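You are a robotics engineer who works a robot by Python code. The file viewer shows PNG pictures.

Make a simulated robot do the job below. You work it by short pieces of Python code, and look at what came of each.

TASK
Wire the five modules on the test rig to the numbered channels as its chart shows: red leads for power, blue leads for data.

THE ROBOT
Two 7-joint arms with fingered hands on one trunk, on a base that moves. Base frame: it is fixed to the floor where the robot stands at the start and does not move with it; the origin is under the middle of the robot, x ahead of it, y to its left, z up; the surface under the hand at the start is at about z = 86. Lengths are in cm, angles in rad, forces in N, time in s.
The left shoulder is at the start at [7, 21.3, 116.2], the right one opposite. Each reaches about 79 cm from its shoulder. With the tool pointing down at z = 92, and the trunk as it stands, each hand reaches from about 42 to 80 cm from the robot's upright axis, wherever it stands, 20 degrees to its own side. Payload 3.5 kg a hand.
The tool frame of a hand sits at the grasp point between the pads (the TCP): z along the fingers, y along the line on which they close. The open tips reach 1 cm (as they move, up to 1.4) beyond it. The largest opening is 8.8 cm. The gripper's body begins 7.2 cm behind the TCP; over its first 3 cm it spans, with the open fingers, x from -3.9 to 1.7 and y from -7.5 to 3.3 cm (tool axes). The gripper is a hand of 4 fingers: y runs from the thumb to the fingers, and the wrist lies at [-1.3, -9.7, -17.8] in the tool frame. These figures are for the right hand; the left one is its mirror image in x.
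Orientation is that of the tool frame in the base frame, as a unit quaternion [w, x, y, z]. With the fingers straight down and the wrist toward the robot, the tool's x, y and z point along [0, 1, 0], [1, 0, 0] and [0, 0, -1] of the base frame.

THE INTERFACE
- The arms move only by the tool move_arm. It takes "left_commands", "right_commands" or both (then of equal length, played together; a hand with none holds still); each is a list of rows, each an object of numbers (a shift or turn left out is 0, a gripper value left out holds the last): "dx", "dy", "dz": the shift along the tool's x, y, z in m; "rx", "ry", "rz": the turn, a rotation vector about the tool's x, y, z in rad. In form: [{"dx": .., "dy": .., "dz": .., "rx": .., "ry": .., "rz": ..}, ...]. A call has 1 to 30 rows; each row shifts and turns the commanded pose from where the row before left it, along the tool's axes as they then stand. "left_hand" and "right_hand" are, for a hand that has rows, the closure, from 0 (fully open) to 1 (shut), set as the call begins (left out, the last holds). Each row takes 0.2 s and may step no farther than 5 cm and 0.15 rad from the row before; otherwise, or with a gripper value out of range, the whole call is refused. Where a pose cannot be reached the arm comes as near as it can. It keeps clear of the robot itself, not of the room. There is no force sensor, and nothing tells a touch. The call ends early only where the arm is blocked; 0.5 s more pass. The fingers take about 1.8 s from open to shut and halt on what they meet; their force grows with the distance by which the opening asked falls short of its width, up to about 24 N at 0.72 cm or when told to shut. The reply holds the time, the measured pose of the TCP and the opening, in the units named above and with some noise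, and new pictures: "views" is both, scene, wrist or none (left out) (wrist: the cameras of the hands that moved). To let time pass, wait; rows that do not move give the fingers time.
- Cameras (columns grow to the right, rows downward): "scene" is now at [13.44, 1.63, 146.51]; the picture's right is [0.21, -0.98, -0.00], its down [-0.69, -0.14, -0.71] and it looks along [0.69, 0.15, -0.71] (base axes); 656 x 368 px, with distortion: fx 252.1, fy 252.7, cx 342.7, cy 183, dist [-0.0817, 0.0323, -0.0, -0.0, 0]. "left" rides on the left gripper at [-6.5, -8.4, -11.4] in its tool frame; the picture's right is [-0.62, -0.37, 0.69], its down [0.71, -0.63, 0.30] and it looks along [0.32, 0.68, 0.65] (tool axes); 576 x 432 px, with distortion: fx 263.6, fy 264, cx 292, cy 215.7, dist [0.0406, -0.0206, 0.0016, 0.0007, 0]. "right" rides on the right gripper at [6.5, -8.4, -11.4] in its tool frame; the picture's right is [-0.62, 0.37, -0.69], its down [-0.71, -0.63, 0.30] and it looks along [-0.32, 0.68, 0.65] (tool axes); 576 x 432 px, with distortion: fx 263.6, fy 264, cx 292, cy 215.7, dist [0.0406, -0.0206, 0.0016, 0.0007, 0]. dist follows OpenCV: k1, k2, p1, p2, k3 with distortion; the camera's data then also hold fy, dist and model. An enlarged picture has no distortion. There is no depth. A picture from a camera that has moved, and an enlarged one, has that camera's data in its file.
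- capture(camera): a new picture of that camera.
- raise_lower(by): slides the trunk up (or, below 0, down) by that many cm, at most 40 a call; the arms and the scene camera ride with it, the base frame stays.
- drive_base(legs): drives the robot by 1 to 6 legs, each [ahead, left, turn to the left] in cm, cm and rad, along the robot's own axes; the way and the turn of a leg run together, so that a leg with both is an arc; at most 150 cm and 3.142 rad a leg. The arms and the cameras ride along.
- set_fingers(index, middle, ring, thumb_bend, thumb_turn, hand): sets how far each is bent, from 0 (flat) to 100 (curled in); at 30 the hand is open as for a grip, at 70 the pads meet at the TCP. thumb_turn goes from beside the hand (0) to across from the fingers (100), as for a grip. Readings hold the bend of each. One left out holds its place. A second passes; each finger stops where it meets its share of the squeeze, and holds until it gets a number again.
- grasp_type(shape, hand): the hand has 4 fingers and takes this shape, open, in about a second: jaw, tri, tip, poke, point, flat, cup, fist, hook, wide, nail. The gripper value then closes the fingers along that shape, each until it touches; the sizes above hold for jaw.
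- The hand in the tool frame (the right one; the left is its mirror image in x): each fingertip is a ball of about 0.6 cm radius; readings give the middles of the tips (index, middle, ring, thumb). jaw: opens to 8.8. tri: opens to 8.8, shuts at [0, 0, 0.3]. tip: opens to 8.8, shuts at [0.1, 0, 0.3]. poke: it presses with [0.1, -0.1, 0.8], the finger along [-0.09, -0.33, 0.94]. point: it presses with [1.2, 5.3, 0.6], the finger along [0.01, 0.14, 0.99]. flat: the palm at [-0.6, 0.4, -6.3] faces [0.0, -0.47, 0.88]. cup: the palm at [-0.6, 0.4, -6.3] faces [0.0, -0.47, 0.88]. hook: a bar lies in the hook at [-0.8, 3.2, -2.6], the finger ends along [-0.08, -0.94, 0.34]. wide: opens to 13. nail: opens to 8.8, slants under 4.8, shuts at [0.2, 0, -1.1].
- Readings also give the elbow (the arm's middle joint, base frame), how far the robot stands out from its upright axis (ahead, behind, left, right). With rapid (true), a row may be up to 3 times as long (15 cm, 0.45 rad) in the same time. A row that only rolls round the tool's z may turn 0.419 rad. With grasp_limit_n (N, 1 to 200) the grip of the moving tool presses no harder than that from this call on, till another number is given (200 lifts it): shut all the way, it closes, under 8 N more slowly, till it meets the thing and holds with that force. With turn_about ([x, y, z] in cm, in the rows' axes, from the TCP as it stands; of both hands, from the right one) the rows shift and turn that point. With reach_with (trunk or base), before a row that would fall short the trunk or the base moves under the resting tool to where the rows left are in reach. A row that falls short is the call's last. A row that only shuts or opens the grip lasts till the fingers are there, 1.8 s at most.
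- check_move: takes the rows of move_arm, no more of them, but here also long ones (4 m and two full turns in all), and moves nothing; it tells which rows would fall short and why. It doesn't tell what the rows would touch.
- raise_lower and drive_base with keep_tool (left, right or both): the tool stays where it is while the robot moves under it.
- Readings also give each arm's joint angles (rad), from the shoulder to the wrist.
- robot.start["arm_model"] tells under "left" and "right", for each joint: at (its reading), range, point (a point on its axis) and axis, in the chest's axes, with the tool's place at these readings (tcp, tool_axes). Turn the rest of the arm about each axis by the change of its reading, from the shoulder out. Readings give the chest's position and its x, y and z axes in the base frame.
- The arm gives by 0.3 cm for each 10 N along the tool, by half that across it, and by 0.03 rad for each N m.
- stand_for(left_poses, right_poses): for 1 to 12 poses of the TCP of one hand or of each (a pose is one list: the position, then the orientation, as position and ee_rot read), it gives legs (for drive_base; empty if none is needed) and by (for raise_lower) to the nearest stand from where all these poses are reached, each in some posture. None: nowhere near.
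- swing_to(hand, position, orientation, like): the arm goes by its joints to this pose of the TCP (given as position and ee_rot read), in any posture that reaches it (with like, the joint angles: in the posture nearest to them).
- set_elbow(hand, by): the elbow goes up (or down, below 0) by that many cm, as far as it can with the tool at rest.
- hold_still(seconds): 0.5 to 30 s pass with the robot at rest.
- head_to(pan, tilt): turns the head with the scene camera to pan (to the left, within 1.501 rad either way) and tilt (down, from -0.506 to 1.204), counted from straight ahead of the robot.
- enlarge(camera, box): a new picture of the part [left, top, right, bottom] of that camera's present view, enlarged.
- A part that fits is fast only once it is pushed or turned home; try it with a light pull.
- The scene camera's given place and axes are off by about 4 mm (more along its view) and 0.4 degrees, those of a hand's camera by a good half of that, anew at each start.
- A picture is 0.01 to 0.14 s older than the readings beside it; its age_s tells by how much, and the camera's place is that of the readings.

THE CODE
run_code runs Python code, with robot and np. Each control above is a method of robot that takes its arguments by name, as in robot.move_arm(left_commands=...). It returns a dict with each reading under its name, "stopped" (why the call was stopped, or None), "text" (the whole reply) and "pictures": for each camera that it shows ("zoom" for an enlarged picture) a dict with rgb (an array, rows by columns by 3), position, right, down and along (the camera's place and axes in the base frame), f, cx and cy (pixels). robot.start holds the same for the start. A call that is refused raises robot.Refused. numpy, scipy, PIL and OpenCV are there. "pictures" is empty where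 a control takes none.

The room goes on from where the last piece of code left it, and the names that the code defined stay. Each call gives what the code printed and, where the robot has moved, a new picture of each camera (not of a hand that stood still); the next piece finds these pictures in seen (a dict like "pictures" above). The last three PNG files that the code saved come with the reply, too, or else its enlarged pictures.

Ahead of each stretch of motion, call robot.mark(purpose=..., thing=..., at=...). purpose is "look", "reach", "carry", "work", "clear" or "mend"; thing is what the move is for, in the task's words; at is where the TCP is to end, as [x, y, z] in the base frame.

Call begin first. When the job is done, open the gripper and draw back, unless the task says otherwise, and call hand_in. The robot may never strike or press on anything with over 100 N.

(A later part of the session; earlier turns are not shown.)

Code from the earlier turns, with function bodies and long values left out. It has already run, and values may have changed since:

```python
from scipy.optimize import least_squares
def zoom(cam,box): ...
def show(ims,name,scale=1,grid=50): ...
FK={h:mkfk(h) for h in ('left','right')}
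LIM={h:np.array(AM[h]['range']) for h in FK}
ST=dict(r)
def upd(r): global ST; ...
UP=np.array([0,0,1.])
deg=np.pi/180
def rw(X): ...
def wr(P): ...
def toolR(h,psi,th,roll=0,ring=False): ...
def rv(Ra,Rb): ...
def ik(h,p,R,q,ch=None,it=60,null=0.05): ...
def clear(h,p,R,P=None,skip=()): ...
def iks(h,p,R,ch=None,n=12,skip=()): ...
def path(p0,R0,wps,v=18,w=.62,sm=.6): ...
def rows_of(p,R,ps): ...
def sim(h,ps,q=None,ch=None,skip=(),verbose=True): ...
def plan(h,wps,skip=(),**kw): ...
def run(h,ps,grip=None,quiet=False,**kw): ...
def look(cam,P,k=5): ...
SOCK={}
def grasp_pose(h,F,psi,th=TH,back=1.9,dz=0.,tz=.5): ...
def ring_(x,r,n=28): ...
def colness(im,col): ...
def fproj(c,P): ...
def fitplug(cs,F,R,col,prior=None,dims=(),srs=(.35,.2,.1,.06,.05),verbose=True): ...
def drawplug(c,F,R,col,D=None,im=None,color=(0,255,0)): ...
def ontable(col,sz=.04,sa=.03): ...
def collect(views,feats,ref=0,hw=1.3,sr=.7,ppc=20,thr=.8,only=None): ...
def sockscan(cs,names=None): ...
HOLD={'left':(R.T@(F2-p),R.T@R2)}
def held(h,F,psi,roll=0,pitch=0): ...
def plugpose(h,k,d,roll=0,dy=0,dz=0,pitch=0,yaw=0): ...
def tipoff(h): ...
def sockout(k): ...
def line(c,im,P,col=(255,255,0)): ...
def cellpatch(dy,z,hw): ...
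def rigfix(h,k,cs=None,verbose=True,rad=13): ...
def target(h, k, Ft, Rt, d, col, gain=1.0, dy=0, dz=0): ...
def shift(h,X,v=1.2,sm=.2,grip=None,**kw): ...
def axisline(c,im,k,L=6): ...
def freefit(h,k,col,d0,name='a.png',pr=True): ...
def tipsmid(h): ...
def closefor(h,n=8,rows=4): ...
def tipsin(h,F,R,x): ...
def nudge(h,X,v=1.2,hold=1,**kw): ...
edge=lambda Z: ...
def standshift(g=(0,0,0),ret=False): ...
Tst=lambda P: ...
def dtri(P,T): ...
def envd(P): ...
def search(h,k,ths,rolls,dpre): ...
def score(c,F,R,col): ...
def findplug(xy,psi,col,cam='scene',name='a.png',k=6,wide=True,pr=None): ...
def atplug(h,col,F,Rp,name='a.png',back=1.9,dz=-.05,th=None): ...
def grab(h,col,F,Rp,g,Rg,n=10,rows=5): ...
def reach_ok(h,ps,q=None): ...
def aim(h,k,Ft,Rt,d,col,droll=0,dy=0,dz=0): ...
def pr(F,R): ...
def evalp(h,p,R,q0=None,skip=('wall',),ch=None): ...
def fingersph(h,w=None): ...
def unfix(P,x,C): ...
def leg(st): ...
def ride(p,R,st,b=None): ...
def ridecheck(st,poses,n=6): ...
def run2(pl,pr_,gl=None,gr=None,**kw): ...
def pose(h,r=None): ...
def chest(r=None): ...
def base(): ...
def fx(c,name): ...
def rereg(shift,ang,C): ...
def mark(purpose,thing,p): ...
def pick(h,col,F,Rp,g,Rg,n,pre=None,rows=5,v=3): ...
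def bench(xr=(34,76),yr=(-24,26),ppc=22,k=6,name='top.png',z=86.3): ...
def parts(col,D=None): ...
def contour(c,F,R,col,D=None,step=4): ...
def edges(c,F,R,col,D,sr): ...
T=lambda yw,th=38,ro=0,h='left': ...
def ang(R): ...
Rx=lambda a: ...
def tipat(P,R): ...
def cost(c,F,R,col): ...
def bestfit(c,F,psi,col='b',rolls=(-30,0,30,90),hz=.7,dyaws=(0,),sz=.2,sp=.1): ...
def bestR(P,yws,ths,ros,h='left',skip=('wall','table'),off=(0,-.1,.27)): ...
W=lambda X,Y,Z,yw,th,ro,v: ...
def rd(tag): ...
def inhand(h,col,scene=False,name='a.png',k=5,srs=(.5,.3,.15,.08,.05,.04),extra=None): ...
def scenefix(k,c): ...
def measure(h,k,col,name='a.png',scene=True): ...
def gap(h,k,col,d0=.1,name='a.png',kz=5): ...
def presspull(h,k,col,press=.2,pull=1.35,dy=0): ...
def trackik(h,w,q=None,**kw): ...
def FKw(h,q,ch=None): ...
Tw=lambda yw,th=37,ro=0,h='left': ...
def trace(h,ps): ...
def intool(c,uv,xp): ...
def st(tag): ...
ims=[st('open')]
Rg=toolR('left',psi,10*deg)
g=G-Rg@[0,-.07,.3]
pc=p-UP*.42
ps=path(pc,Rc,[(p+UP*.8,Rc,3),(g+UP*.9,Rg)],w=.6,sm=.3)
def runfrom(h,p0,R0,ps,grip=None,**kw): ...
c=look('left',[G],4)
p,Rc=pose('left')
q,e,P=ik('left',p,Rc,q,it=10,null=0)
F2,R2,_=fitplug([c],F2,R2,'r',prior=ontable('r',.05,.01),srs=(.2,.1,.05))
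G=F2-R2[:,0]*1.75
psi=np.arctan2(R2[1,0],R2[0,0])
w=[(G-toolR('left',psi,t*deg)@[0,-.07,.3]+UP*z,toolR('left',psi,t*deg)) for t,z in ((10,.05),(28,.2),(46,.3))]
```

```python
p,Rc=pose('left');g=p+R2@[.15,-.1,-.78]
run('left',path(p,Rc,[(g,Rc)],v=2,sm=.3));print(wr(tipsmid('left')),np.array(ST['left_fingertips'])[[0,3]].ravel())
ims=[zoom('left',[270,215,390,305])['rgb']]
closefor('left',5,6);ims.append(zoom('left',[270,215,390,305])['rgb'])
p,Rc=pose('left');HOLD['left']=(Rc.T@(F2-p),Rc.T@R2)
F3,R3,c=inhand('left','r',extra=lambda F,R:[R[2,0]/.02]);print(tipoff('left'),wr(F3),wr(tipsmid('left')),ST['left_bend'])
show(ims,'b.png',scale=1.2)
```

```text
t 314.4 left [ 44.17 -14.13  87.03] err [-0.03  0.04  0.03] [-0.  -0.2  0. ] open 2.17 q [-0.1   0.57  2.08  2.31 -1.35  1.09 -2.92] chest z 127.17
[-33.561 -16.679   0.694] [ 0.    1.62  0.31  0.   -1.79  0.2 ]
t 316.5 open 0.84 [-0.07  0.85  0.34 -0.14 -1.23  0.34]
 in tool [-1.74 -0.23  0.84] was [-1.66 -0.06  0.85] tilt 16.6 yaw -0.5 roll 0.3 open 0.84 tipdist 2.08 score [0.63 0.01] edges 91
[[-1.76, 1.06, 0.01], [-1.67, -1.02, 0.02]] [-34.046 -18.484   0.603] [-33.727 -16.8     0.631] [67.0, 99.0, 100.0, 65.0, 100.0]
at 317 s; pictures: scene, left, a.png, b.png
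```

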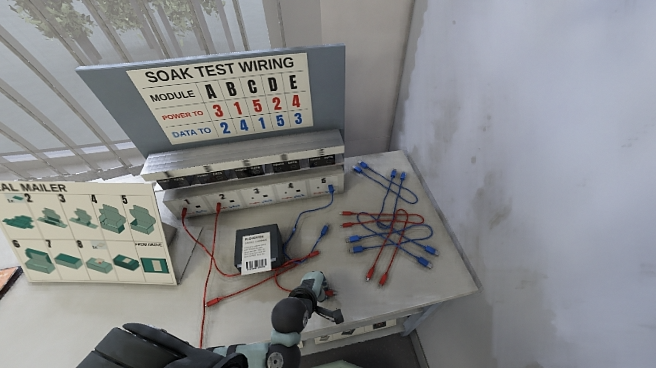

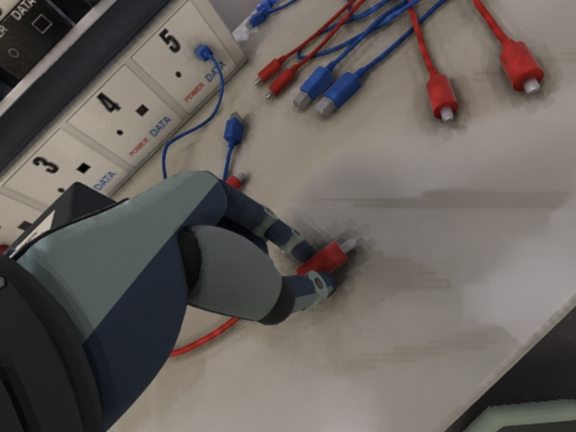

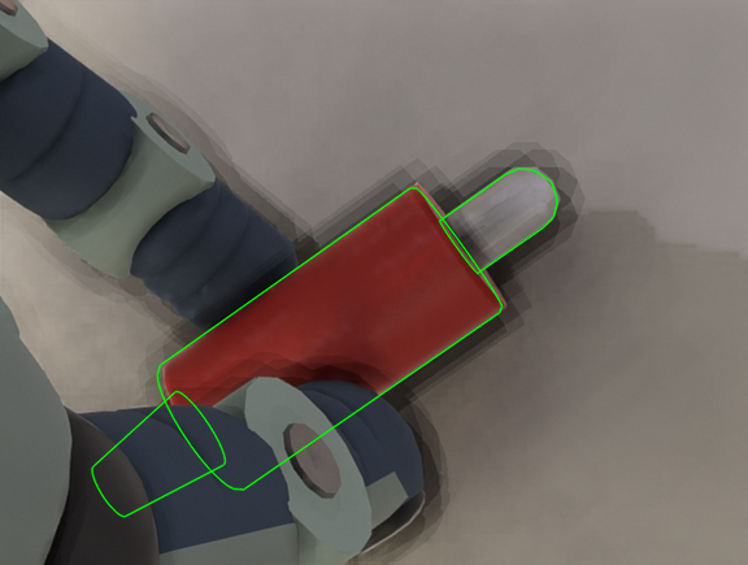

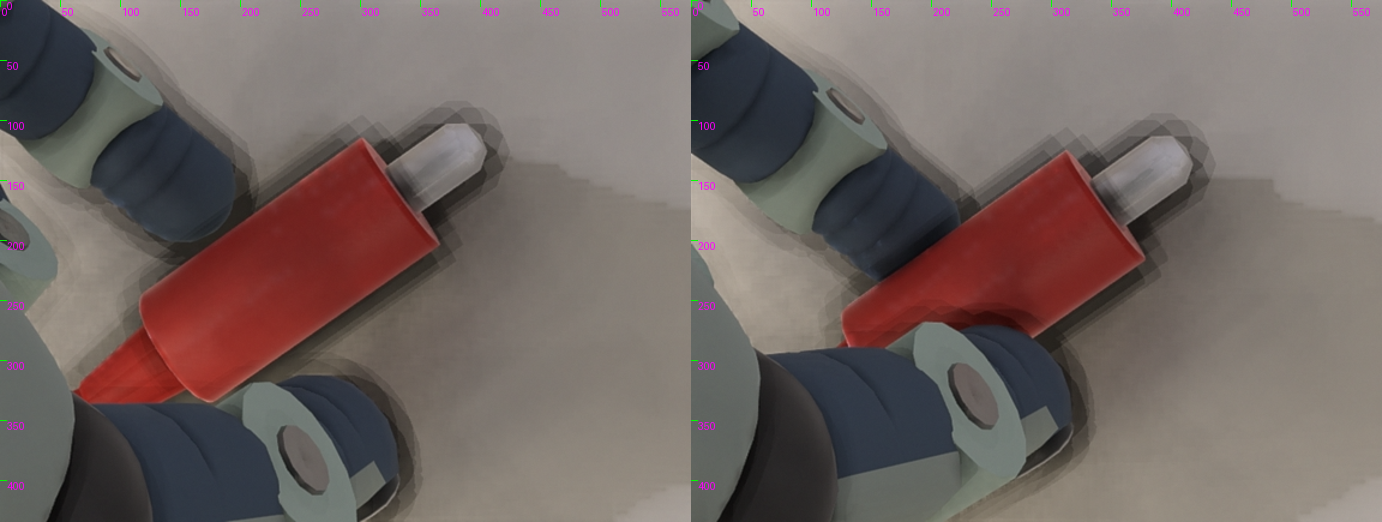

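```python
import inspect
names=['upd','pose','chest','base','mark','toolR','T','Tw','axis','grasp_pose','held','plugpose','path','plan','trace','sim','evalp','bestR','iks','clear','run','runfrom','run2','go','nudge','closefor','pick','leg','ride','ridecheck','table','zoom','zf','fx','look','tiles','bench','topmap','show','onz','proj','dots','drawplug','fitplug','bestfit','cost','score','ang','findplug','atplug','inhand','tipoff','tipsin','tipsmid','rigfix','scenefix','unfix','measure','target','aim','gap','presspull','standshift']
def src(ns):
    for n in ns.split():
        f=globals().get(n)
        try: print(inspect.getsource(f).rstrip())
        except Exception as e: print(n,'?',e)
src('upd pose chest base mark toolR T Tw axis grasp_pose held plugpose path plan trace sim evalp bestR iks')
```

```text
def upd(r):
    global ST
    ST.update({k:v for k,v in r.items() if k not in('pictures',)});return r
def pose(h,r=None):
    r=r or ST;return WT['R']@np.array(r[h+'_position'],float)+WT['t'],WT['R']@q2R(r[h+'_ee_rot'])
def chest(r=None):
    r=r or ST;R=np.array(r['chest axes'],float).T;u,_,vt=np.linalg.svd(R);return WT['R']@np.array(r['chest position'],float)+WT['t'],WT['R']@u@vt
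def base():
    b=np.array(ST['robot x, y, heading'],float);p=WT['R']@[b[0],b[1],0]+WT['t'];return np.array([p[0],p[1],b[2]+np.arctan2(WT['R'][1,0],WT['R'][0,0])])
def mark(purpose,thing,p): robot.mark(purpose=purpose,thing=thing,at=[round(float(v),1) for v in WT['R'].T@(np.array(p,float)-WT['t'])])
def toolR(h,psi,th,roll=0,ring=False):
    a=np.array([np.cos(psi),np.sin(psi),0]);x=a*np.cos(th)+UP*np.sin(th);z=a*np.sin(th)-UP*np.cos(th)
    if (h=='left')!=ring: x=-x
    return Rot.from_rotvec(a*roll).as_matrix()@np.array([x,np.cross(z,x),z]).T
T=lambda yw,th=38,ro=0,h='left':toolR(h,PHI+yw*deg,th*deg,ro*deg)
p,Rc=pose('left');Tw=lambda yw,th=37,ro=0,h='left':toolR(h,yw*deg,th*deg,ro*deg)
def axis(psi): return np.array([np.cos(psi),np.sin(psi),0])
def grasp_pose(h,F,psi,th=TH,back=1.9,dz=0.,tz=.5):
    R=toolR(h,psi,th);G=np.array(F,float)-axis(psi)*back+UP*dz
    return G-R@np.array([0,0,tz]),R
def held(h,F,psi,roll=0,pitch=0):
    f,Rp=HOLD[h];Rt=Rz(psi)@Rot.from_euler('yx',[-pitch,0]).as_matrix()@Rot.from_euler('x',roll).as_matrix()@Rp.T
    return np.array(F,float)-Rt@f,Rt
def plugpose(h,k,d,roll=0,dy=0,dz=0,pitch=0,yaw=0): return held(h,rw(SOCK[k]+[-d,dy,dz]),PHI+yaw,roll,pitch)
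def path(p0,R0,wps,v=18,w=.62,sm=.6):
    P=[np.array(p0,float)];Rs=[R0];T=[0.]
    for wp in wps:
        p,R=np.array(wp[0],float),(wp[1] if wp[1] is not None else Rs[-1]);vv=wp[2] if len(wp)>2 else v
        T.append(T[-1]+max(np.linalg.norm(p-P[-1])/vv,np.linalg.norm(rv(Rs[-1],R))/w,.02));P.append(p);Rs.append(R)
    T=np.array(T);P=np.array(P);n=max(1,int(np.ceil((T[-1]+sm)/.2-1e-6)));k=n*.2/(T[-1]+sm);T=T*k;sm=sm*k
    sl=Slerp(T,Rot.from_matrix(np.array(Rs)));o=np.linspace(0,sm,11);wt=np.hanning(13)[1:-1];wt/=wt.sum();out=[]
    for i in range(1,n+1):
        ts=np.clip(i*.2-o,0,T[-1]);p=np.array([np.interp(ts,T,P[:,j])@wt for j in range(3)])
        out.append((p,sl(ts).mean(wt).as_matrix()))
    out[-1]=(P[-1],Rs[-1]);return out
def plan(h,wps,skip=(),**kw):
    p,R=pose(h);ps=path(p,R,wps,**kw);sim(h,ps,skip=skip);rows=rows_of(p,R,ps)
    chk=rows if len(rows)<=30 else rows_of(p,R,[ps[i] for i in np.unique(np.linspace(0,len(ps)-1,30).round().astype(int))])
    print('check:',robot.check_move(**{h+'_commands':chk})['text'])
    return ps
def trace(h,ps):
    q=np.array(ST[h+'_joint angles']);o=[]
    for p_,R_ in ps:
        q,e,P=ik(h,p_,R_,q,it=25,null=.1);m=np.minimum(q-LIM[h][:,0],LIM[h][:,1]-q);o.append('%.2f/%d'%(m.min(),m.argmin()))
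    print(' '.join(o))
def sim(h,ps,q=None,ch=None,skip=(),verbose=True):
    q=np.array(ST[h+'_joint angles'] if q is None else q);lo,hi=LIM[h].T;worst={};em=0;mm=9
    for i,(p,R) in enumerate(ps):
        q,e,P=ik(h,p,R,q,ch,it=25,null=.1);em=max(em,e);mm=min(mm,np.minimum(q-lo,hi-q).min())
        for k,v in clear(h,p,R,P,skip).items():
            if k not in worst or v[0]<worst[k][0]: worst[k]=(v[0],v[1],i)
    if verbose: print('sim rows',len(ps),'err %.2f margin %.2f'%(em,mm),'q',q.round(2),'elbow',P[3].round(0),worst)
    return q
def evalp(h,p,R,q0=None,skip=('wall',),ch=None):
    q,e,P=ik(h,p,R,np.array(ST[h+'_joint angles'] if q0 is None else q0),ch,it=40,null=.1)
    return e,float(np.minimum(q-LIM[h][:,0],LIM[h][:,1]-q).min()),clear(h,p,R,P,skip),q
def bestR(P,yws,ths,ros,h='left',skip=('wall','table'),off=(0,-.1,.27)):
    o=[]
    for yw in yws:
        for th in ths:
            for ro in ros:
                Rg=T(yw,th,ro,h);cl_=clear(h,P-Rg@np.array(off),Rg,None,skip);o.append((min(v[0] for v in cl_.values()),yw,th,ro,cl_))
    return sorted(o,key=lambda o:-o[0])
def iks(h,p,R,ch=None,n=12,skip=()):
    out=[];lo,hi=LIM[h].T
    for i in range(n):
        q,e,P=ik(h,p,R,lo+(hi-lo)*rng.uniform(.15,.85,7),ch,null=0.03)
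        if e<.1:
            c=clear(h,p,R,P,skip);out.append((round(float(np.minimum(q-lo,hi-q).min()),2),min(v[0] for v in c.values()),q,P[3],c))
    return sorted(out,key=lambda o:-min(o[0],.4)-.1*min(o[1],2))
at 317 s; pictures: none, as the robot has not moved
```

```python
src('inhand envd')
c=robot.capture(camera='scene')['pictures']['scene'];c2=robot.capture(camera='left')['pictures']['left']
show([c],'s.png',scale=2,grid=0);show([c2],'l.png',scale=1.6,grid=0)
cs=bench((30,100),(-55,30),ppc=14,k=5)
print(ST['text'])
```

```text
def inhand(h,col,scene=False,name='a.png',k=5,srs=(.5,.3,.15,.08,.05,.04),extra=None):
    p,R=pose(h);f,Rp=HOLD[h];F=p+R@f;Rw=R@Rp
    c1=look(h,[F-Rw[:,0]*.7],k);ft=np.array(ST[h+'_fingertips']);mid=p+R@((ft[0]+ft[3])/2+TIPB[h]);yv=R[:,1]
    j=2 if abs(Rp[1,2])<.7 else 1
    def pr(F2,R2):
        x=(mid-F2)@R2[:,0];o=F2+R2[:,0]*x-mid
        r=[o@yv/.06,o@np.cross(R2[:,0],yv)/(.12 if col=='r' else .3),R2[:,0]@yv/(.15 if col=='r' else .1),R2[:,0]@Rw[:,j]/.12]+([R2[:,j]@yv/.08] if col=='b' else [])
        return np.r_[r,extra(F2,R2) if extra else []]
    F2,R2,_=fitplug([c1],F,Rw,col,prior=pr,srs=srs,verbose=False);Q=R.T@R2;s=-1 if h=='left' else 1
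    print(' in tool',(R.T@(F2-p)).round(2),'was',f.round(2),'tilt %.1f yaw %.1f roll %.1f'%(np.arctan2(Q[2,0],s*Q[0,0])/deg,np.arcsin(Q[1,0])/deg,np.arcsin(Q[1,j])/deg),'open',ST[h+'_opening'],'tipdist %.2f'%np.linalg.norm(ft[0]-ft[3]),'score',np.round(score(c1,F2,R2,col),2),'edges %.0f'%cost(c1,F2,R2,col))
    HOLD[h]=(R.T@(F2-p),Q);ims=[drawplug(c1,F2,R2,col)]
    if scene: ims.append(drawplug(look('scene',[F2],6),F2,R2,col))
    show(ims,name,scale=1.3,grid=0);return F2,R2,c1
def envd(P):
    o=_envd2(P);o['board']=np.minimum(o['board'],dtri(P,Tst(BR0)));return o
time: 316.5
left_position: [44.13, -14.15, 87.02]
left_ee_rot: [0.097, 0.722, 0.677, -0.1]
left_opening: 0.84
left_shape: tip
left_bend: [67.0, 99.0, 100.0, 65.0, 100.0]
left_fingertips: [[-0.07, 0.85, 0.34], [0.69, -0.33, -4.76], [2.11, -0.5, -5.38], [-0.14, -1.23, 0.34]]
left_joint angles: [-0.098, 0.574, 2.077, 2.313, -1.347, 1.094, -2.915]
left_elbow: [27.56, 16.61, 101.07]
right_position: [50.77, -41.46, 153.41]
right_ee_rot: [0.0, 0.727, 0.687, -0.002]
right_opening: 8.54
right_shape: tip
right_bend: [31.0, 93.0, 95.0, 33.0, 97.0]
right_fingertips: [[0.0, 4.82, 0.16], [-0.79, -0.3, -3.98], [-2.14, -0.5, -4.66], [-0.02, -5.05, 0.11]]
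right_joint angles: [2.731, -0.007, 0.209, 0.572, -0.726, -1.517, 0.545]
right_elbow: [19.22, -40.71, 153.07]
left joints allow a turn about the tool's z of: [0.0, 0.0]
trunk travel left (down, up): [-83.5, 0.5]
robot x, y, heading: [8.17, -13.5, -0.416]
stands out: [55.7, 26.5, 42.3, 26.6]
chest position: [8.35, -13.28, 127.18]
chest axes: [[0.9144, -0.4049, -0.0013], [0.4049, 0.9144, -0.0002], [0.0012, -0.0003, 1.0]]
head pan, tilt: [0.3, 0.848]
at 317 s; pictures: s.png, l.png, top.png
```

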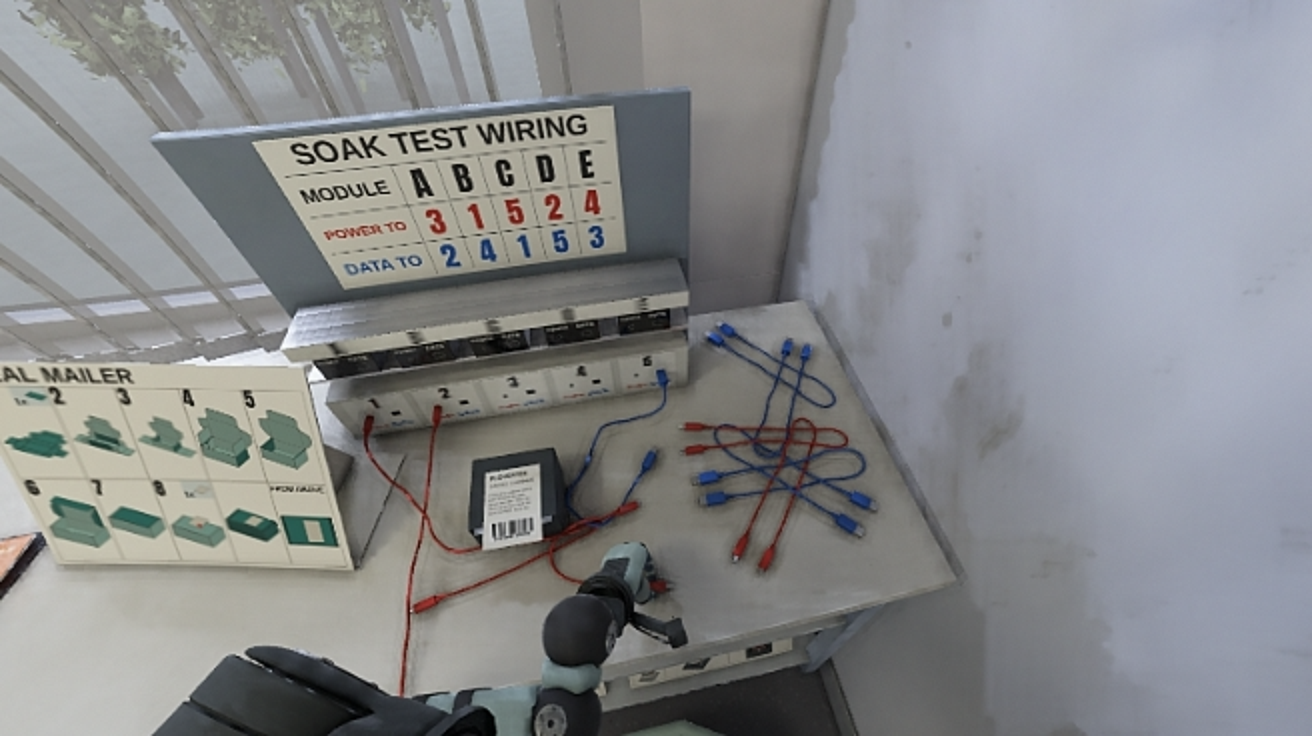

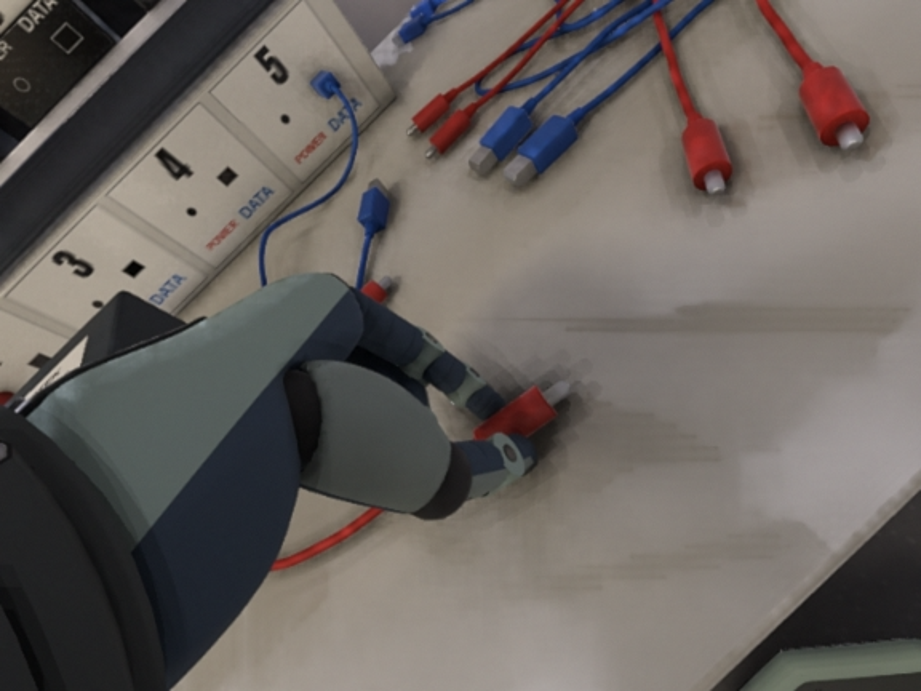

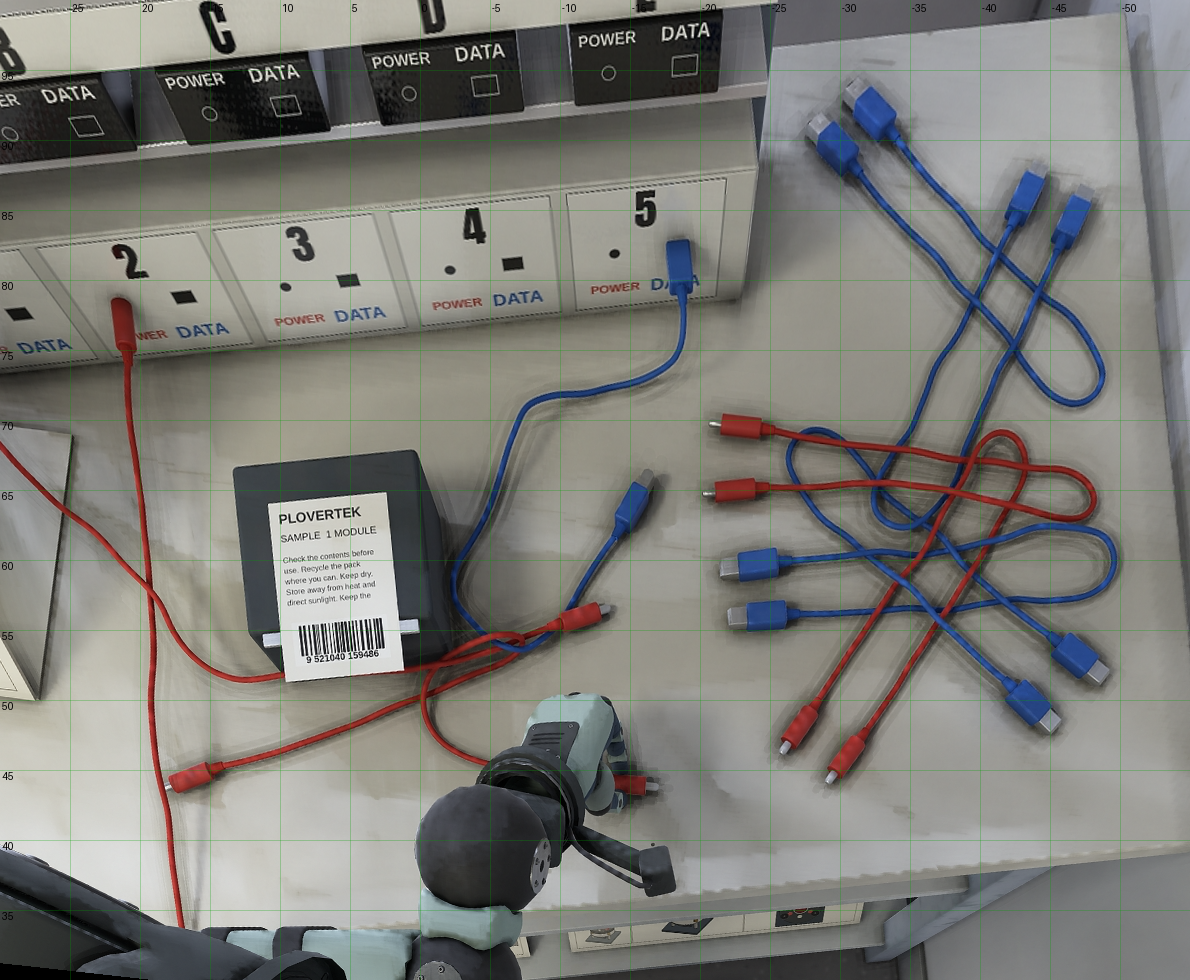

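```python
h='left';p,R=pose(h);f,Rp=HOLD[h];print(p,f,tipoff(h),ang(R@Rp),np.round(R,2))
Pm=rw(SOCK['3P']+[-5.5,0,-.6])
for o in bestR(rw(SOCK['3P']+[-1.9,0,0]),(-10,0,10),(24,28,32,36),(-20,0,20))[:14]: print(o)
R1_=Tw(-80,14);R2_=Tw(-45,26);R3_=T(0,35)
wps=[(p+[0,0,3],R,7),(np.array([48,-11,97.]),R1_),(np.array([56,-6,103.]),R2_),(rw([-8,1,14]),R3_),(rw([-6,2.1,8]),R3_)]
ps=plan(h,wps,v=14,w=.55);trace(h,ps)
```

```text
[ 44.13 -14.15  87.02] [-1.744 -0.228  0.84 ] [[-1.76, 1.06, 0.01], [-1.67, -1.02, 0.02]] yaw -100.0 pitch -0.6 roll -0.0 [[ 0.06  1.   -0.01]
 [ 0.96 -0.06 -0.28]
 [-0.28  0.   -0.96]]
(1.6, -10, 36, 0, {'rig': (1.6, 40), 'board': (18.7, 32), 'box': (3.0, 19)})
(1.5, -10, 28, 20, {'rig': (1.5, 40), 'board': (20.3, 32), 'box': (2.1, 19)})
(1.5, -10, 32, 0, {'rig': (1.5, 40), 'board': (18.8, 32), 'box': (3.8, 19)})
(1.5, -10, 36, -20, {'rig': (1.5, 40), 'board': (16.1, 9), 'box': (4.2, 31)})
(1.5, 0, 36, -20, {'rig': (1.5, 36), 'board': (17.4, 9), 'box': (3.8, 32)})
(1.5, 0, 36, 0, {'rig': (1.5, 36), 'board': (19.5, 32), 'box': (3.3, 19)})
(1.3, -10, 32, 20, {'rig': (1.6, 40), 'board': (20.1, 32), 'box': (1.3, 19)})
(1.3, 0, 36, 20, {'rig': (1.5, 36), 'board': (20.9, 32), 'box': (1.3, 19)})
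(1.1, -10, 28, 0, {'rig': (1.1, 36), 'board': (18.8, 32), 'box': (4.5, 19)})
(1.1, -10, 32, -20, {'rig': (1.1, 36), 'board': (16.0, 8), 'box': (4.7, 32)})
(0.8, -10, 24, 20, {'rig': (0.8, 36), 'board': (20.4, 32), 'box': (2.8, 19)})
(0.8, 10, 36, -20, {'rig': (0.8, 36), 'board': (18.8, 9), 'box': (3.5, 32)})
(0.6, -10, 36, 20, {'rig': (1.7, 40), 'board': (20.0, 32), 'box': (0.6, 19)})
(0.5, 0, 32, -20, {'rig': (0.5, 36), 'board': (17.2, 9), 'box': (4.2, 32)})
sim rows 25 err 17.35 margin 0.01 q [ 0.6   0.93  2.05  1.72 -0.82  1.95 -0.98] elbow [ 43.  19. 112.] {'rig': (5.2, 36, 23), 'board': (12.6, 52, 23), 'table': (1.2, 43, 0), 'wall': (41.5, 36, 0), 'box': (3.4, 46, 23)}
check: left hand would fall short: row 3, 4, 5, 6, 7, 8, 9, 10, 11, 12, 13, 17, 18, 19, 20 (row 3: joint 5, 7 at its end (1 is at the shoulder); short by 1.1 cm and 0.0 rad; another posture of the arm reaches the last pose; with reach_with the robot looks for a place from which the rows are in reach)
left fingertips at the last pose, as now bent (base frame): [[69.8, 8.2, 93.8], [66.4, 6.6, 97.4], [65.0, 6.3, 97.1], [70.0, 6.1, 93.8]]
0.08/4 0.01/6 0.01/6 0.01/6 0.02/3 0.01/3 0.01/3 0.01/3 0.01/3 0.01/3 0.01/3 0.01/3 0.02/3 0.01/5 0.01/5 0.01/5 0.01/5 0.01/5 0.01/5 0.01/5 0.01/5 0.01/5 0.02/5 0.06/5 0.06/5
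at 317 s; pictures: scene
```

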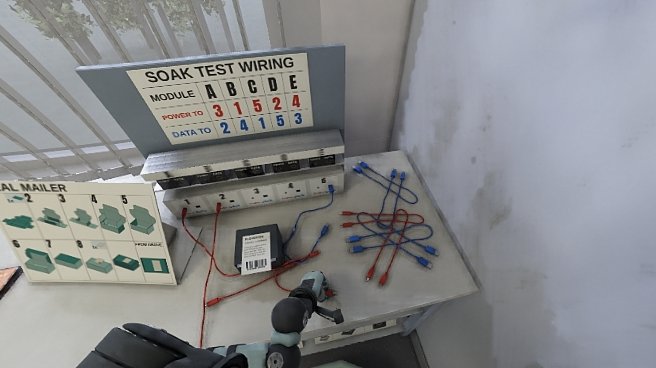

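```python
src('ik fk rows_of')
print(LIM['left'].T)
q0=np.array(ST['left_joint angles'])
pe=rw([-6,2.1,8]);Re=T(-4,32)
for o in iks(h,pe,Re,n=14)[:8]: print(o[0],o[1],o[2].round(2),o[3].round(0))
```

```text
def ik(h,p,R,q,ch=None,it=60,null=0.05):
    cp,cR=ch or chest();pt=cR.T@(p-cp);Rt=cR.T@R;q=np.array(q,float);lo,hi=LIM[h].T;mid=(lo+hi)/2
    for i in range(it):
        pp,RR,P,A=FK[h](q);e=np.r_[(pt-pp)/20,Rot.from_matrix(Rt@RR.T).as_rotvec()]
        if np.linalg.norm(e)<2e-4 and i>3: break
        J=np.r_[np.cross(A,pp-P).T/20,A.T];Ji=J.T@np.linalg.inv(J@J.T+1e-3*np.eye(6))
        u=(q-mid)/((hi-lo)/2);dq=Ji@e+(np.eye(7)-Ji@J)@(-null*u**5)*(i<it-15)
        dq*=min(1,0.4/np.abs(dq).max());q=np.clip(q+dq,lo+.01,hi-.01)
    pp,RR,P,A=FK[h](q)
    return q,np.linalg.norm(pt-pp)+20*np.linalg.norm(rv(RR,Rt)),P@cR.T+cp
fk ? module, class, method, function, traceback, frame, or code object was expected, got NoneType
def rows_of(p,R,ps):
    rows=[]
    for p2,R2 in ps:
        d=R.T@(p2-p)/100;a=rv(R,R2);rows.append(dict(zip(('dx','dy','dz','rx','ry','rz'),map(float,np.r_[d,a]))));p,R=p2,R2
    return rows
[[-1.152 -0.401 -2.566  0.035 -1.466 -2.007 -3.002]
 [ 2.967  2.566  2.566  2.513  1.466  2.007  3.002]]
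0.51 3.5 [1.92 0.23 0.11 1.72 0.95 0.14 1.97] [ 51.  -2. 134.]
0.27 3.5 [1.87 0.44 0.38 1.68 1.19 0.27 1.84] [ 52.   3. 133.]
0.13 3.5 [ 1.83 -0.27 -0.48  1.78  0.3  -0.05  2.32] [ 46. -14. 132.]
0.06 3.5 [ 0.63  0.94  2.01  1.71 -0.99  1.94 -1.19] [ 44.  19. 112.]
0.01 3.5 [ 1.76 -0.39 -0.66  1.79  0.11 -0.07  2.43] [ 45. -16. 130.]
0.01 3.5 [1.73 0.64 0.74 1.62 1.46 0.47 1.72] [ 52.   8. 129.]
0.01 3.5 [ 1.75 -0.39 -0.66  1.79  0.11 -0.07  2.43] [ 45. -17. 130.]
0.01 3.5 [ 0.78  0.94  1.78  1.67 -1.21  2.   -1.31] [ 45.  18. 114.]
at 317 s; pictures: none, as the robot has not moved
```

```python
qa=np.array([0.63,0.94,2.01,1.71,-0.99,1.94,-1.19])
Pp=rw(SOCK['3P']+[-2.6,0,0])
for th in (28,32,36):
  for yw in (-10,0):
    o=[]
    for ro in (-45,-30,-15,0,15,30):
        Rg=T(yw,th,ro);e,m,cl_,q=evalp(h,Pp-Rg@np.array([0,-.2,.3]),Rg,qa)
        o.append('ro%d e%.1f m%.2f/%d rig%.1f box%.1f'%(ro,e,m,np.minimum(q-LIM[h][:,0],LIM[h][:,1]-q).argmin(),cl_['rig'][0],cl_['box'][0]))
    print(th,yw,' | '.join(o))
```

```text
28 -10 ro-45 e39.2 m0.01/2 rig-0.5 box0.1 | ro-30 e40.9 m0.01/2 rig0.3 box2.2 | ro-15 e12.3 m0.01/2 rig1.1 box2.4 | ro0 e0.0 m0.27/2 rig1.8 box4.3 | ro15 e0.0 m0.16/5 rig2.2 box2.5 | ro30 e0.0 m0.07/5 rig2.3 box0.4
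28 0 ro-45 e38.8 m0.01/2 rig0.2 box0.4 | ro-30 e28.1 m0.01/2 rig0.2 box1.4 | ro-15 e0.5 m0.01/2 rig0.2 box4.1 | ro0 e0.0 m0.14/5 rig0.2 box4.3 | ro15 e0.0 m0.05/5 rig0.2 box3.0 | ro30 e0.9 m0.01/5 rig0.2 box1.5
32 -10 ro-45 e45.8 m0.01/2 rig0.5 box-1.0 | ro-30 e52.1 m0.01/2 rig1.3 box4.0 | ro-15 e16.8 m0.01/2 rig2.1 box1.3 | ro0 e0.0 m0.29/2 rig2.2 box3.7 | ro15 e0.0 m0.19/5 rig2.3 box1.8 | ro30 e0.0 m0.08/5 rig2.4 box-0.2
32 0 ro-45 e43.5 m0.01/2 rig1.2 box-0.3 | ro-30 e33.2 m0.01/2 rig1.2 box2.8 | ro-15 e0.8 m0.01/2 rig1.2 box3.6 | ro0 e0.0 m0.18/5 rig1.2 box3.8 | ro15 e0.0 m0.08/5 rig1.2 box2.2 | ro30 e0.4 m0.01/5 rig1.2 box0.7
36 -10 ro-45 e54.9 m0.01/2 rig1.5 box-0.6 | ro-30 e61.4 m0.01/2 rig2.2 box3.6 | ro-15 e20.3 m0.01/2 rig2.2 box1.4 | ro0 e0.0 m0.33/2 rig2.3 box3.0 | ro15 e0.0 m0.22/5 rig2.3 box1.1 | ro30 e0.0 m0.10/5 rig2.4 box-0.8
36 0 ro-45 e49.8 m0.01/2 rig2.2 box-0.8 | ro-30 e36.2 m0.01/2 rig2.2 box3.0 | ro-15 e0.9 m0.01/2 rig2.2 box3.2 | ro0 e0.0 m0.21/5 rig2.2 box3.1 | ro15 e0.0 m0.10/5 rig2.2 box1.4 | ro30 e0.0 m0.01/5 rig2.2 box-0.0
at 317 s; pictures: none, as the robot has not moved
```

```python
def fkw(h,q,ch=None):
    cp,cR=ch or chest();pp,R_,P_,A=FK[h](np.array(q));return cR@pp+cp,cR@R_
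def hang(R,h='left'):
    s=-1 if h=='left' else 1;x=s*R[:,0];yv=np.cross(UP,np.cross(R[:,1],UP));a=np.cross(R[:,1],UP)*(1 if h=='left' else -1)
    a/=np.linalg.norm(a);return 'yaw %.0f th %.0f roll %.0f'%(np.arctan2(a[1],a[0])/deg,np.arcsin(np.clip(R[:,2]@a,-1,1))/deg,np.arcsin(R[2,1])/deg)
Re=T(-7,32,2);pe=rw([-6,2.1,9]);e,m,cl_,qe=evalp(h,pe,Re,qa);print(e,m,cl_,qe.round(2))
for t in np.linspace(0,1,11):
    pp,R_=fkw(h,q0+(qe-q0)*t);print(round(t,1),pp.round(1),hang(R_))
print(hang(R),hang(Re))
```

```text
0.0026636948537799464 0.06947484747760724 {'rig': (5.6, 40), 'board': (12.5, 52), 'table': (9.0, 43), 'box': (4.1, 48)} [ 0.65  0.97  1.98  1.76 -0.95  1.94 -1.19]
0.0 [ 44.  -13.9  87.2] yaw -94 th 16 roll 1
0.1 [ 46.  -13.5  86.5] yaw -89 th 17 roll -1
0.2 [ 48.2 -12.7  86.1] yaw -82 th 17 roll -3
0.3 [ 50.7 -11.4  85.8] yaw -75 th 16 roll -4
0.4 [53.5 -9.8 85.9] yaw -67 th 16 roll -4
0.5 [56.4 -7.8 86.3] yaw -58 th 16 roll -4
0.6 [59.4 -5.4 87.2] yaw -48 th 17 roll -3
0.7 [62.3 -2.7 88.5] yaw -37 th 19 roll -1
0.8 [65.1  0.4 90.2] yaw -26 th 22 roll 1
0.9 [67.6  3.7 92.5] yaw -14 th 27 roll 2
1.0 [69.6  7.3 95.1] yaw -1 th 32 roll 2
yaw -94 th 16 roll 0 yaw -1 th 32 roll 2
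at 317 s; pictures: none, as the robot has not moved
```

```python
def qopt(h,P,Rn,q,wR=1.,mg=.25,ch=None,wq=.3):
    lo,hi=LIM[h].T;qp=np.array(q)
    def r(q):
        pp,R_=fkw(h,q,ch);m=np.minimum(q-lo,hi-q)
        return np.r_[(pp-P)*3,rv(R_,Rn)*wR,np.maximum(mg-m,0)*6,(q-qp)*wq]
    q=least_squares(r,np.clip(qp,lo+.011,hi-.011),bounds=(lo+.01,hi-.01)).x;pp,R_=fkw(h,q,ch);m=np.minimum(q-lo,hi-q)
    return q,pp,R_,m
q=q0;WP=[]
for P_,Rn in [((45.2,-13.8,89),Tw(-88,18)),((47.5,-12.5,93),Tw(-76,24)),((51,-9.5,98),Tw(-60,30)),((55,-6.5,101.5),Tw(-45,34)),((61,-1.5,102),Tw(-25,36)),(rw([-9,.5,13.5]),T(-14,36)),(rw([-6.5,1.8,8.5]),T(-8,34)),(rw([-5,2.1,5]),T(-7,32,2))]:
    q,pp,R_,m=qopt(h,np.array(P_,float),Rn,q);WP.append((np.array(P_,float),R_));print(pp.round(1),hang(R_),q.round(2),'m %.2f/%d'%(m.min(),m.argmin()))
ps=plan(h,WP,v=13,w=.55);trace(h,ps)
```

```text
[ 45.2 -13.8  89. ] yaw -85 th 26 roll 16 [-0.33  0.52  2.17  2.29 -1.22  0.59 -2.75] m 0.23/3
[ 47.5 -12.5  93. ] yaw -66 th 37 roll 24 [-0.46  0.3   2.31  2.28 -1.22  0.28 -2.75] m 0.23/3
[51.  -9.5 98. ] yaw -54 th 58 roll 29 [-0.43  0.49  2.33  2.29 -1.23  0.1  -2.37] m 0.23/3
[ 55.   -6.5 101.5] yaw -54 th 72 roll 23 [-0.35  0.83  2.33  2.29 -1.23  0.16 -1.86] m 0.22/3
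[ 61.   -1.5 102. ] yaw -49 th 69 roll 8 [-0.2   1.14  2.32  2.29 -1.23  0.59 -1.42] m 0.22/3
[66.8  5.4 99.6] yaw -19 th 42 roll -5 [ 0.27  1.12  2.32  2.15 -1.05  1.65 -1.32] m 0.25/2
[69.1  6.9 94.6] yaw -7 th 36 roll -3 [ 0.39  0.97  2.27  1.86 -0.93  1.76 -1.23] m 0.25/5
[70.6  7.4 91.1] yaw -3 th 32 roll 1 [ 0.45  0.87  2.22  1.65 -0.86  1.76 -1.2 ] m 0.25/5
sim rows 29 err 61.63 margin 0.01 q [ 0.15 -0.39  2.56  2.43 -1.46  0.71 -2.99] elbow [ 24. -11. 101.] {'rig': (4.5, 40, 28), 'board': (16.0, 32, 23), 'table': (1.1, 43, 0), 'wall': (38.7, 49, 28), 'box': (1.9, 32, 28)}
check: left hand would fall short: row 22, 23, 24, 25, 26, 27, 29 (row 22: joint 3, 5 at its end (1 is at the shoulder); short by 1.2 cm and 0.105 rad; another posture of the arm reaches the last pose; with reach_with the robot looks for a place from which the rows are in reach)
left fingertips at the last pose, as now bent (base frame): [[71.0, 8.2, 90.8], [67.6, 7.1, 94.6], [66.1, 7.0, 94.3], [70.9, 6.1, 90.8]]
0.09/4 0.09/4 0.11/4 0.13/4 0.13/4 0.13/4 0.12/4 0.13/4 0.14/4 0.15/4 0.15/4 0.16/4 0.17/4 0.17/4 0.16/4 0.16/4 0.16/4 0.14/4 0.07/4 0.01/4 0.01/4 0.01/2 0.01/2 0.01/2 0.01/2 0.01/2 0.01/2 0.01/2 0.01/2
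at 317 s; pictures: scene
```

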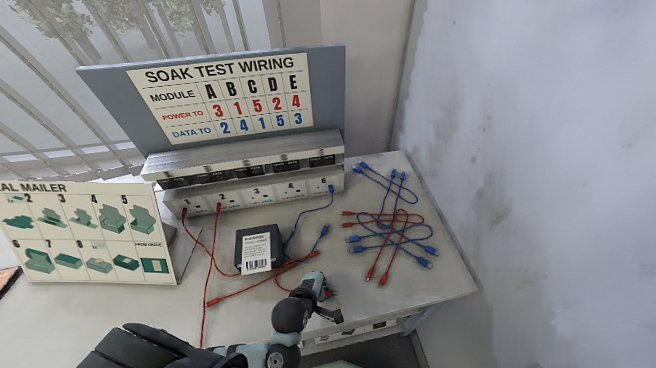

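```python
def qopt2(h,P,Rn,q,qn,wR=2.,mg=.2,ch=None,wq=.15):
    lo,hi=LIM[h].T;qp=np.array(q)
    def r(q):
        pp,R_=fkw(h,q,ch);m=np.minimum(q-lo,hi-q)
        return np.r_[(pp-P)*3,rv(R_,Rn)*wR,np.maximum(mg-m,0)*8,(q-qp)*wq,max(1.0-q[5],0)*3]
    q=least_squares(r,np.clip(qn,lo+.011,hi-.011),bounds=(lo+.01,hi-.01)).x;pp,R_=fkw(h,q,ch);m=np.minimum(q-lo,hi-q)
    return q,pp,R_,m
q=q0;WP=[];L=[((45.2,-13.8,89),Tw(-88,18)),((48,-12.5,92.5),Tw(-76,22)),((52,-10,97),Tw(-60,28)),((56,-7,100.5),Tw(-45,34)),((61.5,-1.5,101),Tw(-25,36)),(rw([-9,.5,13]),T(-14,36)),(rw([-6.5,1.8,8.5]),T(-8,34)),(rw([-5,2.1,5]),T(-7,32,2))]
for i,(P_,Rn) in enumerate(L):
    q,pp,R_,m=qopt2(h,np.array(P_,float),Rn,q,q0+(qe-q0)*(i+1)/len(L));WP.append((np.array(P_,float),R_));print(pp.round(1),hang(R_),q.round(2),'m %.2f/%d'%(m.min(),m.argmin()))
ps=plan(h,WP,v=13,w=.55);trace(h,ps)
```

```text
[ 45.2 -13.8  89. ] yaw -91 th 18 roll -7 [ 0.1   0.71  2.    2.35 -1.27  1.37 -2.63] m 0.16/3
[ 48.  -12.5  92.5] yaw -76 th 12 roll -12 [ 0.74  0.84  1.49  2.36 -1.27  1.81 -2.08] m 0.15/3
[ 52. -10.  97.] yaw -68 th 22 roll -15 [ 0.32  0.85  2.18  2.42 -1.27  1.83 -2.29] m 0.09/3
[ 56.   -7.  100.5] yaw -57 th 29 roll -14 [ 0.26  0.91  2.37  2.44 -1.27  1.84 -2.16] m 0.08/3
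[ 61.5  -1.5 101. ] yaw -30 th 36 roll -4 [ 0.58  1.16  1.97  2.35 -0.82  1.82 -1.15] m 0.17/3
[66.8  5.4 99.1] yaw -12 th 39 roll -1 [ 0.34  1.1   2.33  2.11 -0.62  1.81 -0.96] m 0.20/5
[69.1  6.9 94.6] yaw -3 th 35 roll -1 [ 0.36  0.95  2.37  1.86 -0.57  1.81 -0.94] m 0.20/5
[70.6  7.4 91.1] yaw -1 th 32 roll 2 [ 0.4   0.86  2.34  1.67 -0.53  1.77 -0.95] m 0.22/2
sim rows 24 err 0.38 margin 0.01 q [ 0.57  0.87  2.03  1.6  -1.03  1.81 -1.28] elbow [ 43.  18. 110.] {'rig': (4.6, 40, 23), 'board': (12.6, 52, 20), 'table': (1.2, 43, 0), 'wall': (39.8, 36, 4), 'box': (1.9, 32, 23)}
check: left hand would fall short: row 3, 4, 5 (row 3: joint 5, 7 at its end (1 is at the shoulder); short by 1.3 cm and 0.07 rad; another posture of the arm reaches the last pose; with reach_with the robot looks for a place from which the rows are in reach)
left fingertips at the last pose, as now bent (base frame): [[70.9, 8.2, 90.8], [67.6, 7.0, 94.6], [66.0, 6.8, 94.3], [70.9, 6.1, 90.7]]
0.08/4 0.01/4 0.15/3 0.14/3 0.14/3 0.12/3 0.10/3 0.09/3 0.08/3 0.08/3 0.08/3 0.09/3 0.10/3 0.13/3 0.16/3 0.18/5 0.17/5 0.16/5 0.15/5 0.14/5 0.14/5 0.17/5 0.19/5 0.19/5
at 317 s; pictures: scene
```

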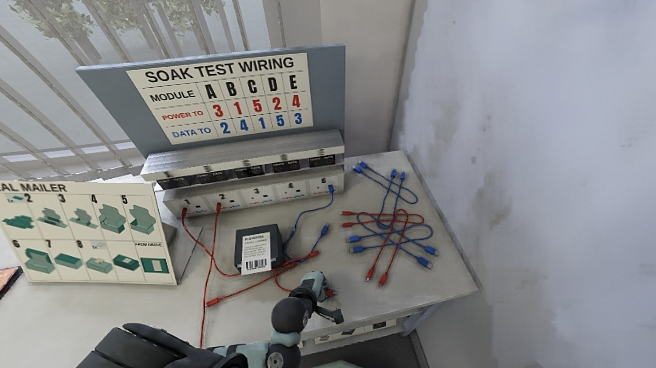

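```python
def chk(h,ps):
    p,R=pose(h);rows=rows_of(p,R,ps)
    if len(rows)>30: rows=rows_of(p,R,[ps[i] for i in np.unique(np.linspace(0,len(ps)-1,30).round().astype(int))])
    return robot.check_move(**{h+'_commands':rows})['text'].split('\n')[0][:170]
p,R=pose(h)
for nm,A in {'a':[((45.3,-13.9,88.3),Tw(-86,16,-3),6),((48.5,-12.5,91.5),Tw(-72,17,-8),9)],
          'b':[((45.3,-13.9,88.3),Tw(-86,18,0),6),((48.5,-12.5,91.5),Tw(-72,22,-3),9)],
          'c':[((45.3,-13.9,88.3),Tw(-88,14,-3),5),((48.5,-12.5,91.5),Tw(-74,14,-10),8)]}.items():
    W_=A+[((53,-9.5,96.5),Tw(-58,24,-10)),((57,-6,100),Tw(-46,31,-9))]+WP[4:7]+[(rw([-5.2,2.1,6.2]),T(-7,32,2))]
    ps=path(p,R,W_,v=13,w=.55);print(nm,len(ps),chk(h,ps));sim(h,ps);trace(h,ps)
```

```text
a 22 left hand would fall short: row 3, 4, 5, 6, 7, 8, 10, 13 (row 3: joint 5, 7 at its end (1 is at the shoulder); short by 1.3 cm and 0.087 rad; another posture of the arm r
sim rows 22 err 12.04 margin 0.01 q [ 0.62  0.9   1.97  1.63 -1.06  1.86 -1.28] elbow [ 44.  18. 111.] {'rig': (4.8, 40, 21), 'board': (12.5, 52, 19), 'table': (1.2, 43, 0), 'wall': (40.0, 36, 4), 'box': (2.7, 32, 20)}
0.07/4 0.01/6 0.01/6 0.01/4 0.16/3 0.14/3 0.11/3 0.09/3 0.08/3 0.07/3 0.08/3 0.10/3 0.13/3 0.18/3 0.17/5 0.16/5 0.14/5 0.13/5 0.12/5 0.13/5 0.14/5 0.15/5
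b 22 left hand would fall short: row 3, 4, 5, 6, 7, 8, 9, 12 (row 3: joint 5, 7 at its end (1 is at the shoulder); short by 0.7 cm and 0.052 rad; another posture of the arm re
sim rows 22 err 40.16 margin 0.01 q [ 0.6   0.9   2.01  1.64 -1.02  1.85 -1.26] elbow [ 43.  18. 111.] {'rig': (4.8, 40, 21), 'board': (12.6, 52, 19), 'table': (1.2, 43, 0), 'wall': (40.7, 36, 3), 'box': (2.7, 32, 20)}
0.07/4 0.01/6 0.01/6 0.01/6 0.01/2 0.01/2 0.08/3 0.08/3 0.07/3 0.07/3 0.07/3 0.10/3 0.13/3 0.18/3 0.18/5 0.17/5 0.16/5 0.15/5 0.14/5 0.14/5 0.15/5 0.15/5
c 23 left hand would fall short: row 3, 4, 5, 6, 7, 10, 13 (row 3: joint 5, 7 at its end (1 is at the shoulder); short by 1.0 cm and 0.07 rad; another posture of the arm reach
sim rows 23 err 12.62 margin 0.01 q [ 0.62  0.9   1.98  1.63 -1.06  1.86 -1.28] elbow [ 43.  18. 111.] {'rig': (4.8, 40, 22), 'board': (12.5, 52, 20), 'table': (1.1, 43, 0), 'wall': (39.7, 36, 4), 'box': (2.7, 32, 21)}
0.07/4 0.01/6 0.01/6 0.09/4 0.17/3 0.16/3 0.14/3 0.12/3 0.10/3 0.08/3 0.07/3 0.08/3 0.10/3 0.13/3 0.18/3 0.17/5 0.16/5 0.15/5 0.13/5 0.12/5 0.13/5 0.14/5 0.15/5
at 317 s; pictures: scene
```

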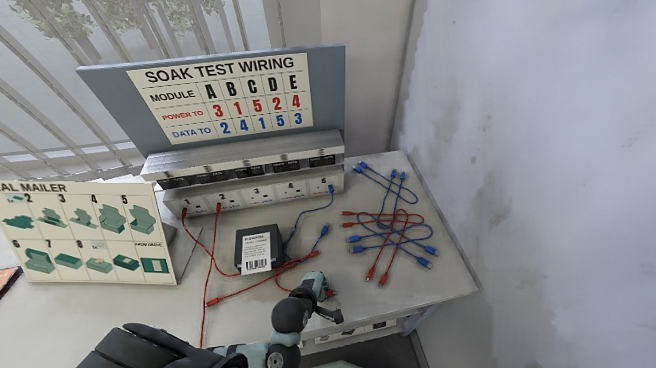

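```python
for nm,A in {'a':[((44.8,-13.9,88.8),Tw(-93,17,-7),7),((47.5,-12.5,92.5),Tw(-86,17,-17),10),((52,-10,96.5),Tw(-72,21,-18)),((57,-6.5,100),Tw(-52,29,-14))],
          'b':[((45,-13.9,88.8),Tw(-92,14,-7),7),((48.5,-12.5,92),Tw(-83,13,-15),10),((53,-10,96),Tw(-68,18,-16)),((57.5,-6.5,99.5),Tw(-50,27,-12))],
          'c':[((45,-14.2,88.8),Tw(-93,16,-8),7),((48.5,-13.5,92),Tw(-86,18,-18),10),((53,-11,96),Tw(-72,22,-20)),((57.5,-7,99.5),Tw(-52,29,-14))]}.items():
    W_=A+WP[4:7]+[(rw([-5.2,2.1,6.2]),T(-7,32,2))]
    ps=path(p,R,W_,v=13,w=.55);print(nm,len(ps),chk(h,ps));sim(h,ps);trace(h,ps)
```

```text
a 24 every row is in reach
sim rows 24 err 0.05 margin 0.01 q [ 0.6   0.9   2.    1.64 -1.02  1.85 -1.26] elbow [ 43.  18. 111.] {'rig': (4.8, 40, 23), 'board': (12.5, 52, 21), 'table': (1.2, 43, 0), 'wall': (41.5, 36, 0), 'box': (2.7, 32, 22)}
0.08/4 0.01/4 0.15/3 0.14/3 0.14/3 0.14/3 0.14/3 0.13/3 0.12/3 0.12/3 0.11/3 0.11/3 0.12/3 0.13/3 0.14/3 0.18/3 0.18/5 0.17/5 0.16/5 0.14/5 0.14/5 0.14/5 0.15/5 0.15/5
b 24 left hand would fall short: row 3, 4 (row 3: joint 5, 7 at its end (1 is at the shoulder); short by 1.4 cm and 0.087 rad; another posture of the arm reaches the last pose
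sim rows 24 err 2.25 margin 0.01 q [ 0.6   0.9   2.    1.64 -1.02  1.86 -1.26] elbow [ 43.  18. 111.] {'rig': (4.8, 40, 23), 'board': (12.5, 52, 21), 'table': (1.2, 43, 0), 'wall': (40.4, 36, 3), 'box': (2.7, 32, 22)}
0.07/4 0.01/6 0.17/3 0.17/3 0.18/3 0.18/3 0.17/5 0.14/5 0.13/5 0.14/5 0.14/3 0.14/3 0.14/3 0.14/3 0.15/3 0.19/3 0.18/5 0.17/5 0.16/5 0.14/5 0.13/5 0.14/5 0.15/5 0.15/5
c 24 every row is in reach
sim rows 24 err 0.76 margin 0.01 q [ 0.6   0.9   2.    1.64 -1.02  1.85 -1.26] elbow [ 43.  18. 111.] {'rig': (4.8, 40, 23), 'board': (12.6, 52, 21), 'table': (1.2, 43, 0), 'wall': (40.8, 36, 3), 'box': (2.7, 32, 22)}
0.08/4 0.01/4 0.17/3 0.18/3 0.18/2 0.15/2 0.13/2 0.12/5 0.13/5 0.15/4 0.15/3 0.14/3 0.14/3 0.14/3 0.15/3 0.18/3 0.18/5 0.17/5 0.16/5 0.15/5 0.14/5 0.14/5 0.15/5 0.15/5
at 317 s; pictures: scene
```

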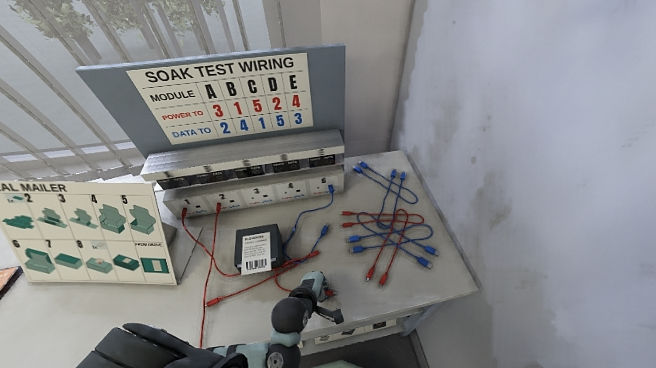

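```python
A=[((44.8,-13.9,88.8),Tw(-93,17,-7),7),((47.5,-12.5,92.5),Tw(-86,17,-17),10),((52,-10,96.5),Tw(-72,21,-18)),((57,-6.5,100),Tw(-52,29,-14)),WP[4]]
mark('carry','red lead plug to channel 3 POWER',rw(SOCK['3P']+[-2,0,0]))
ps=path(p,R,A,v=13,w=.55);run(h,ps)
inhand(h,'r');print(tipoff(h))
cs=bench((35,80),(-25,25),ppc=20,k=5)
```

```text
t 320.6 left [ 61.7   -1.41 100.91] err [ 0.2   0.09 -0.09] [0.1 0.3 0. ] open 0.63 q [ 0.52  1.16  2.05  2.36 -0.78  1.81 -1.13] chest z 127.17
 in tool [-1.67 -0.08  0.98] was [-1.74 -0.23  0.84] tilt 13.8 yaw 0.2 roll 0.2 open 0.63 tipdist 2.16 score [0.62 0.  ] edges 84
[[-1.64, 1.01, 0.21], [-1.65, -1.15, 0.25]]
at 321 s; pictures: scene, left, a.png, top.png
```

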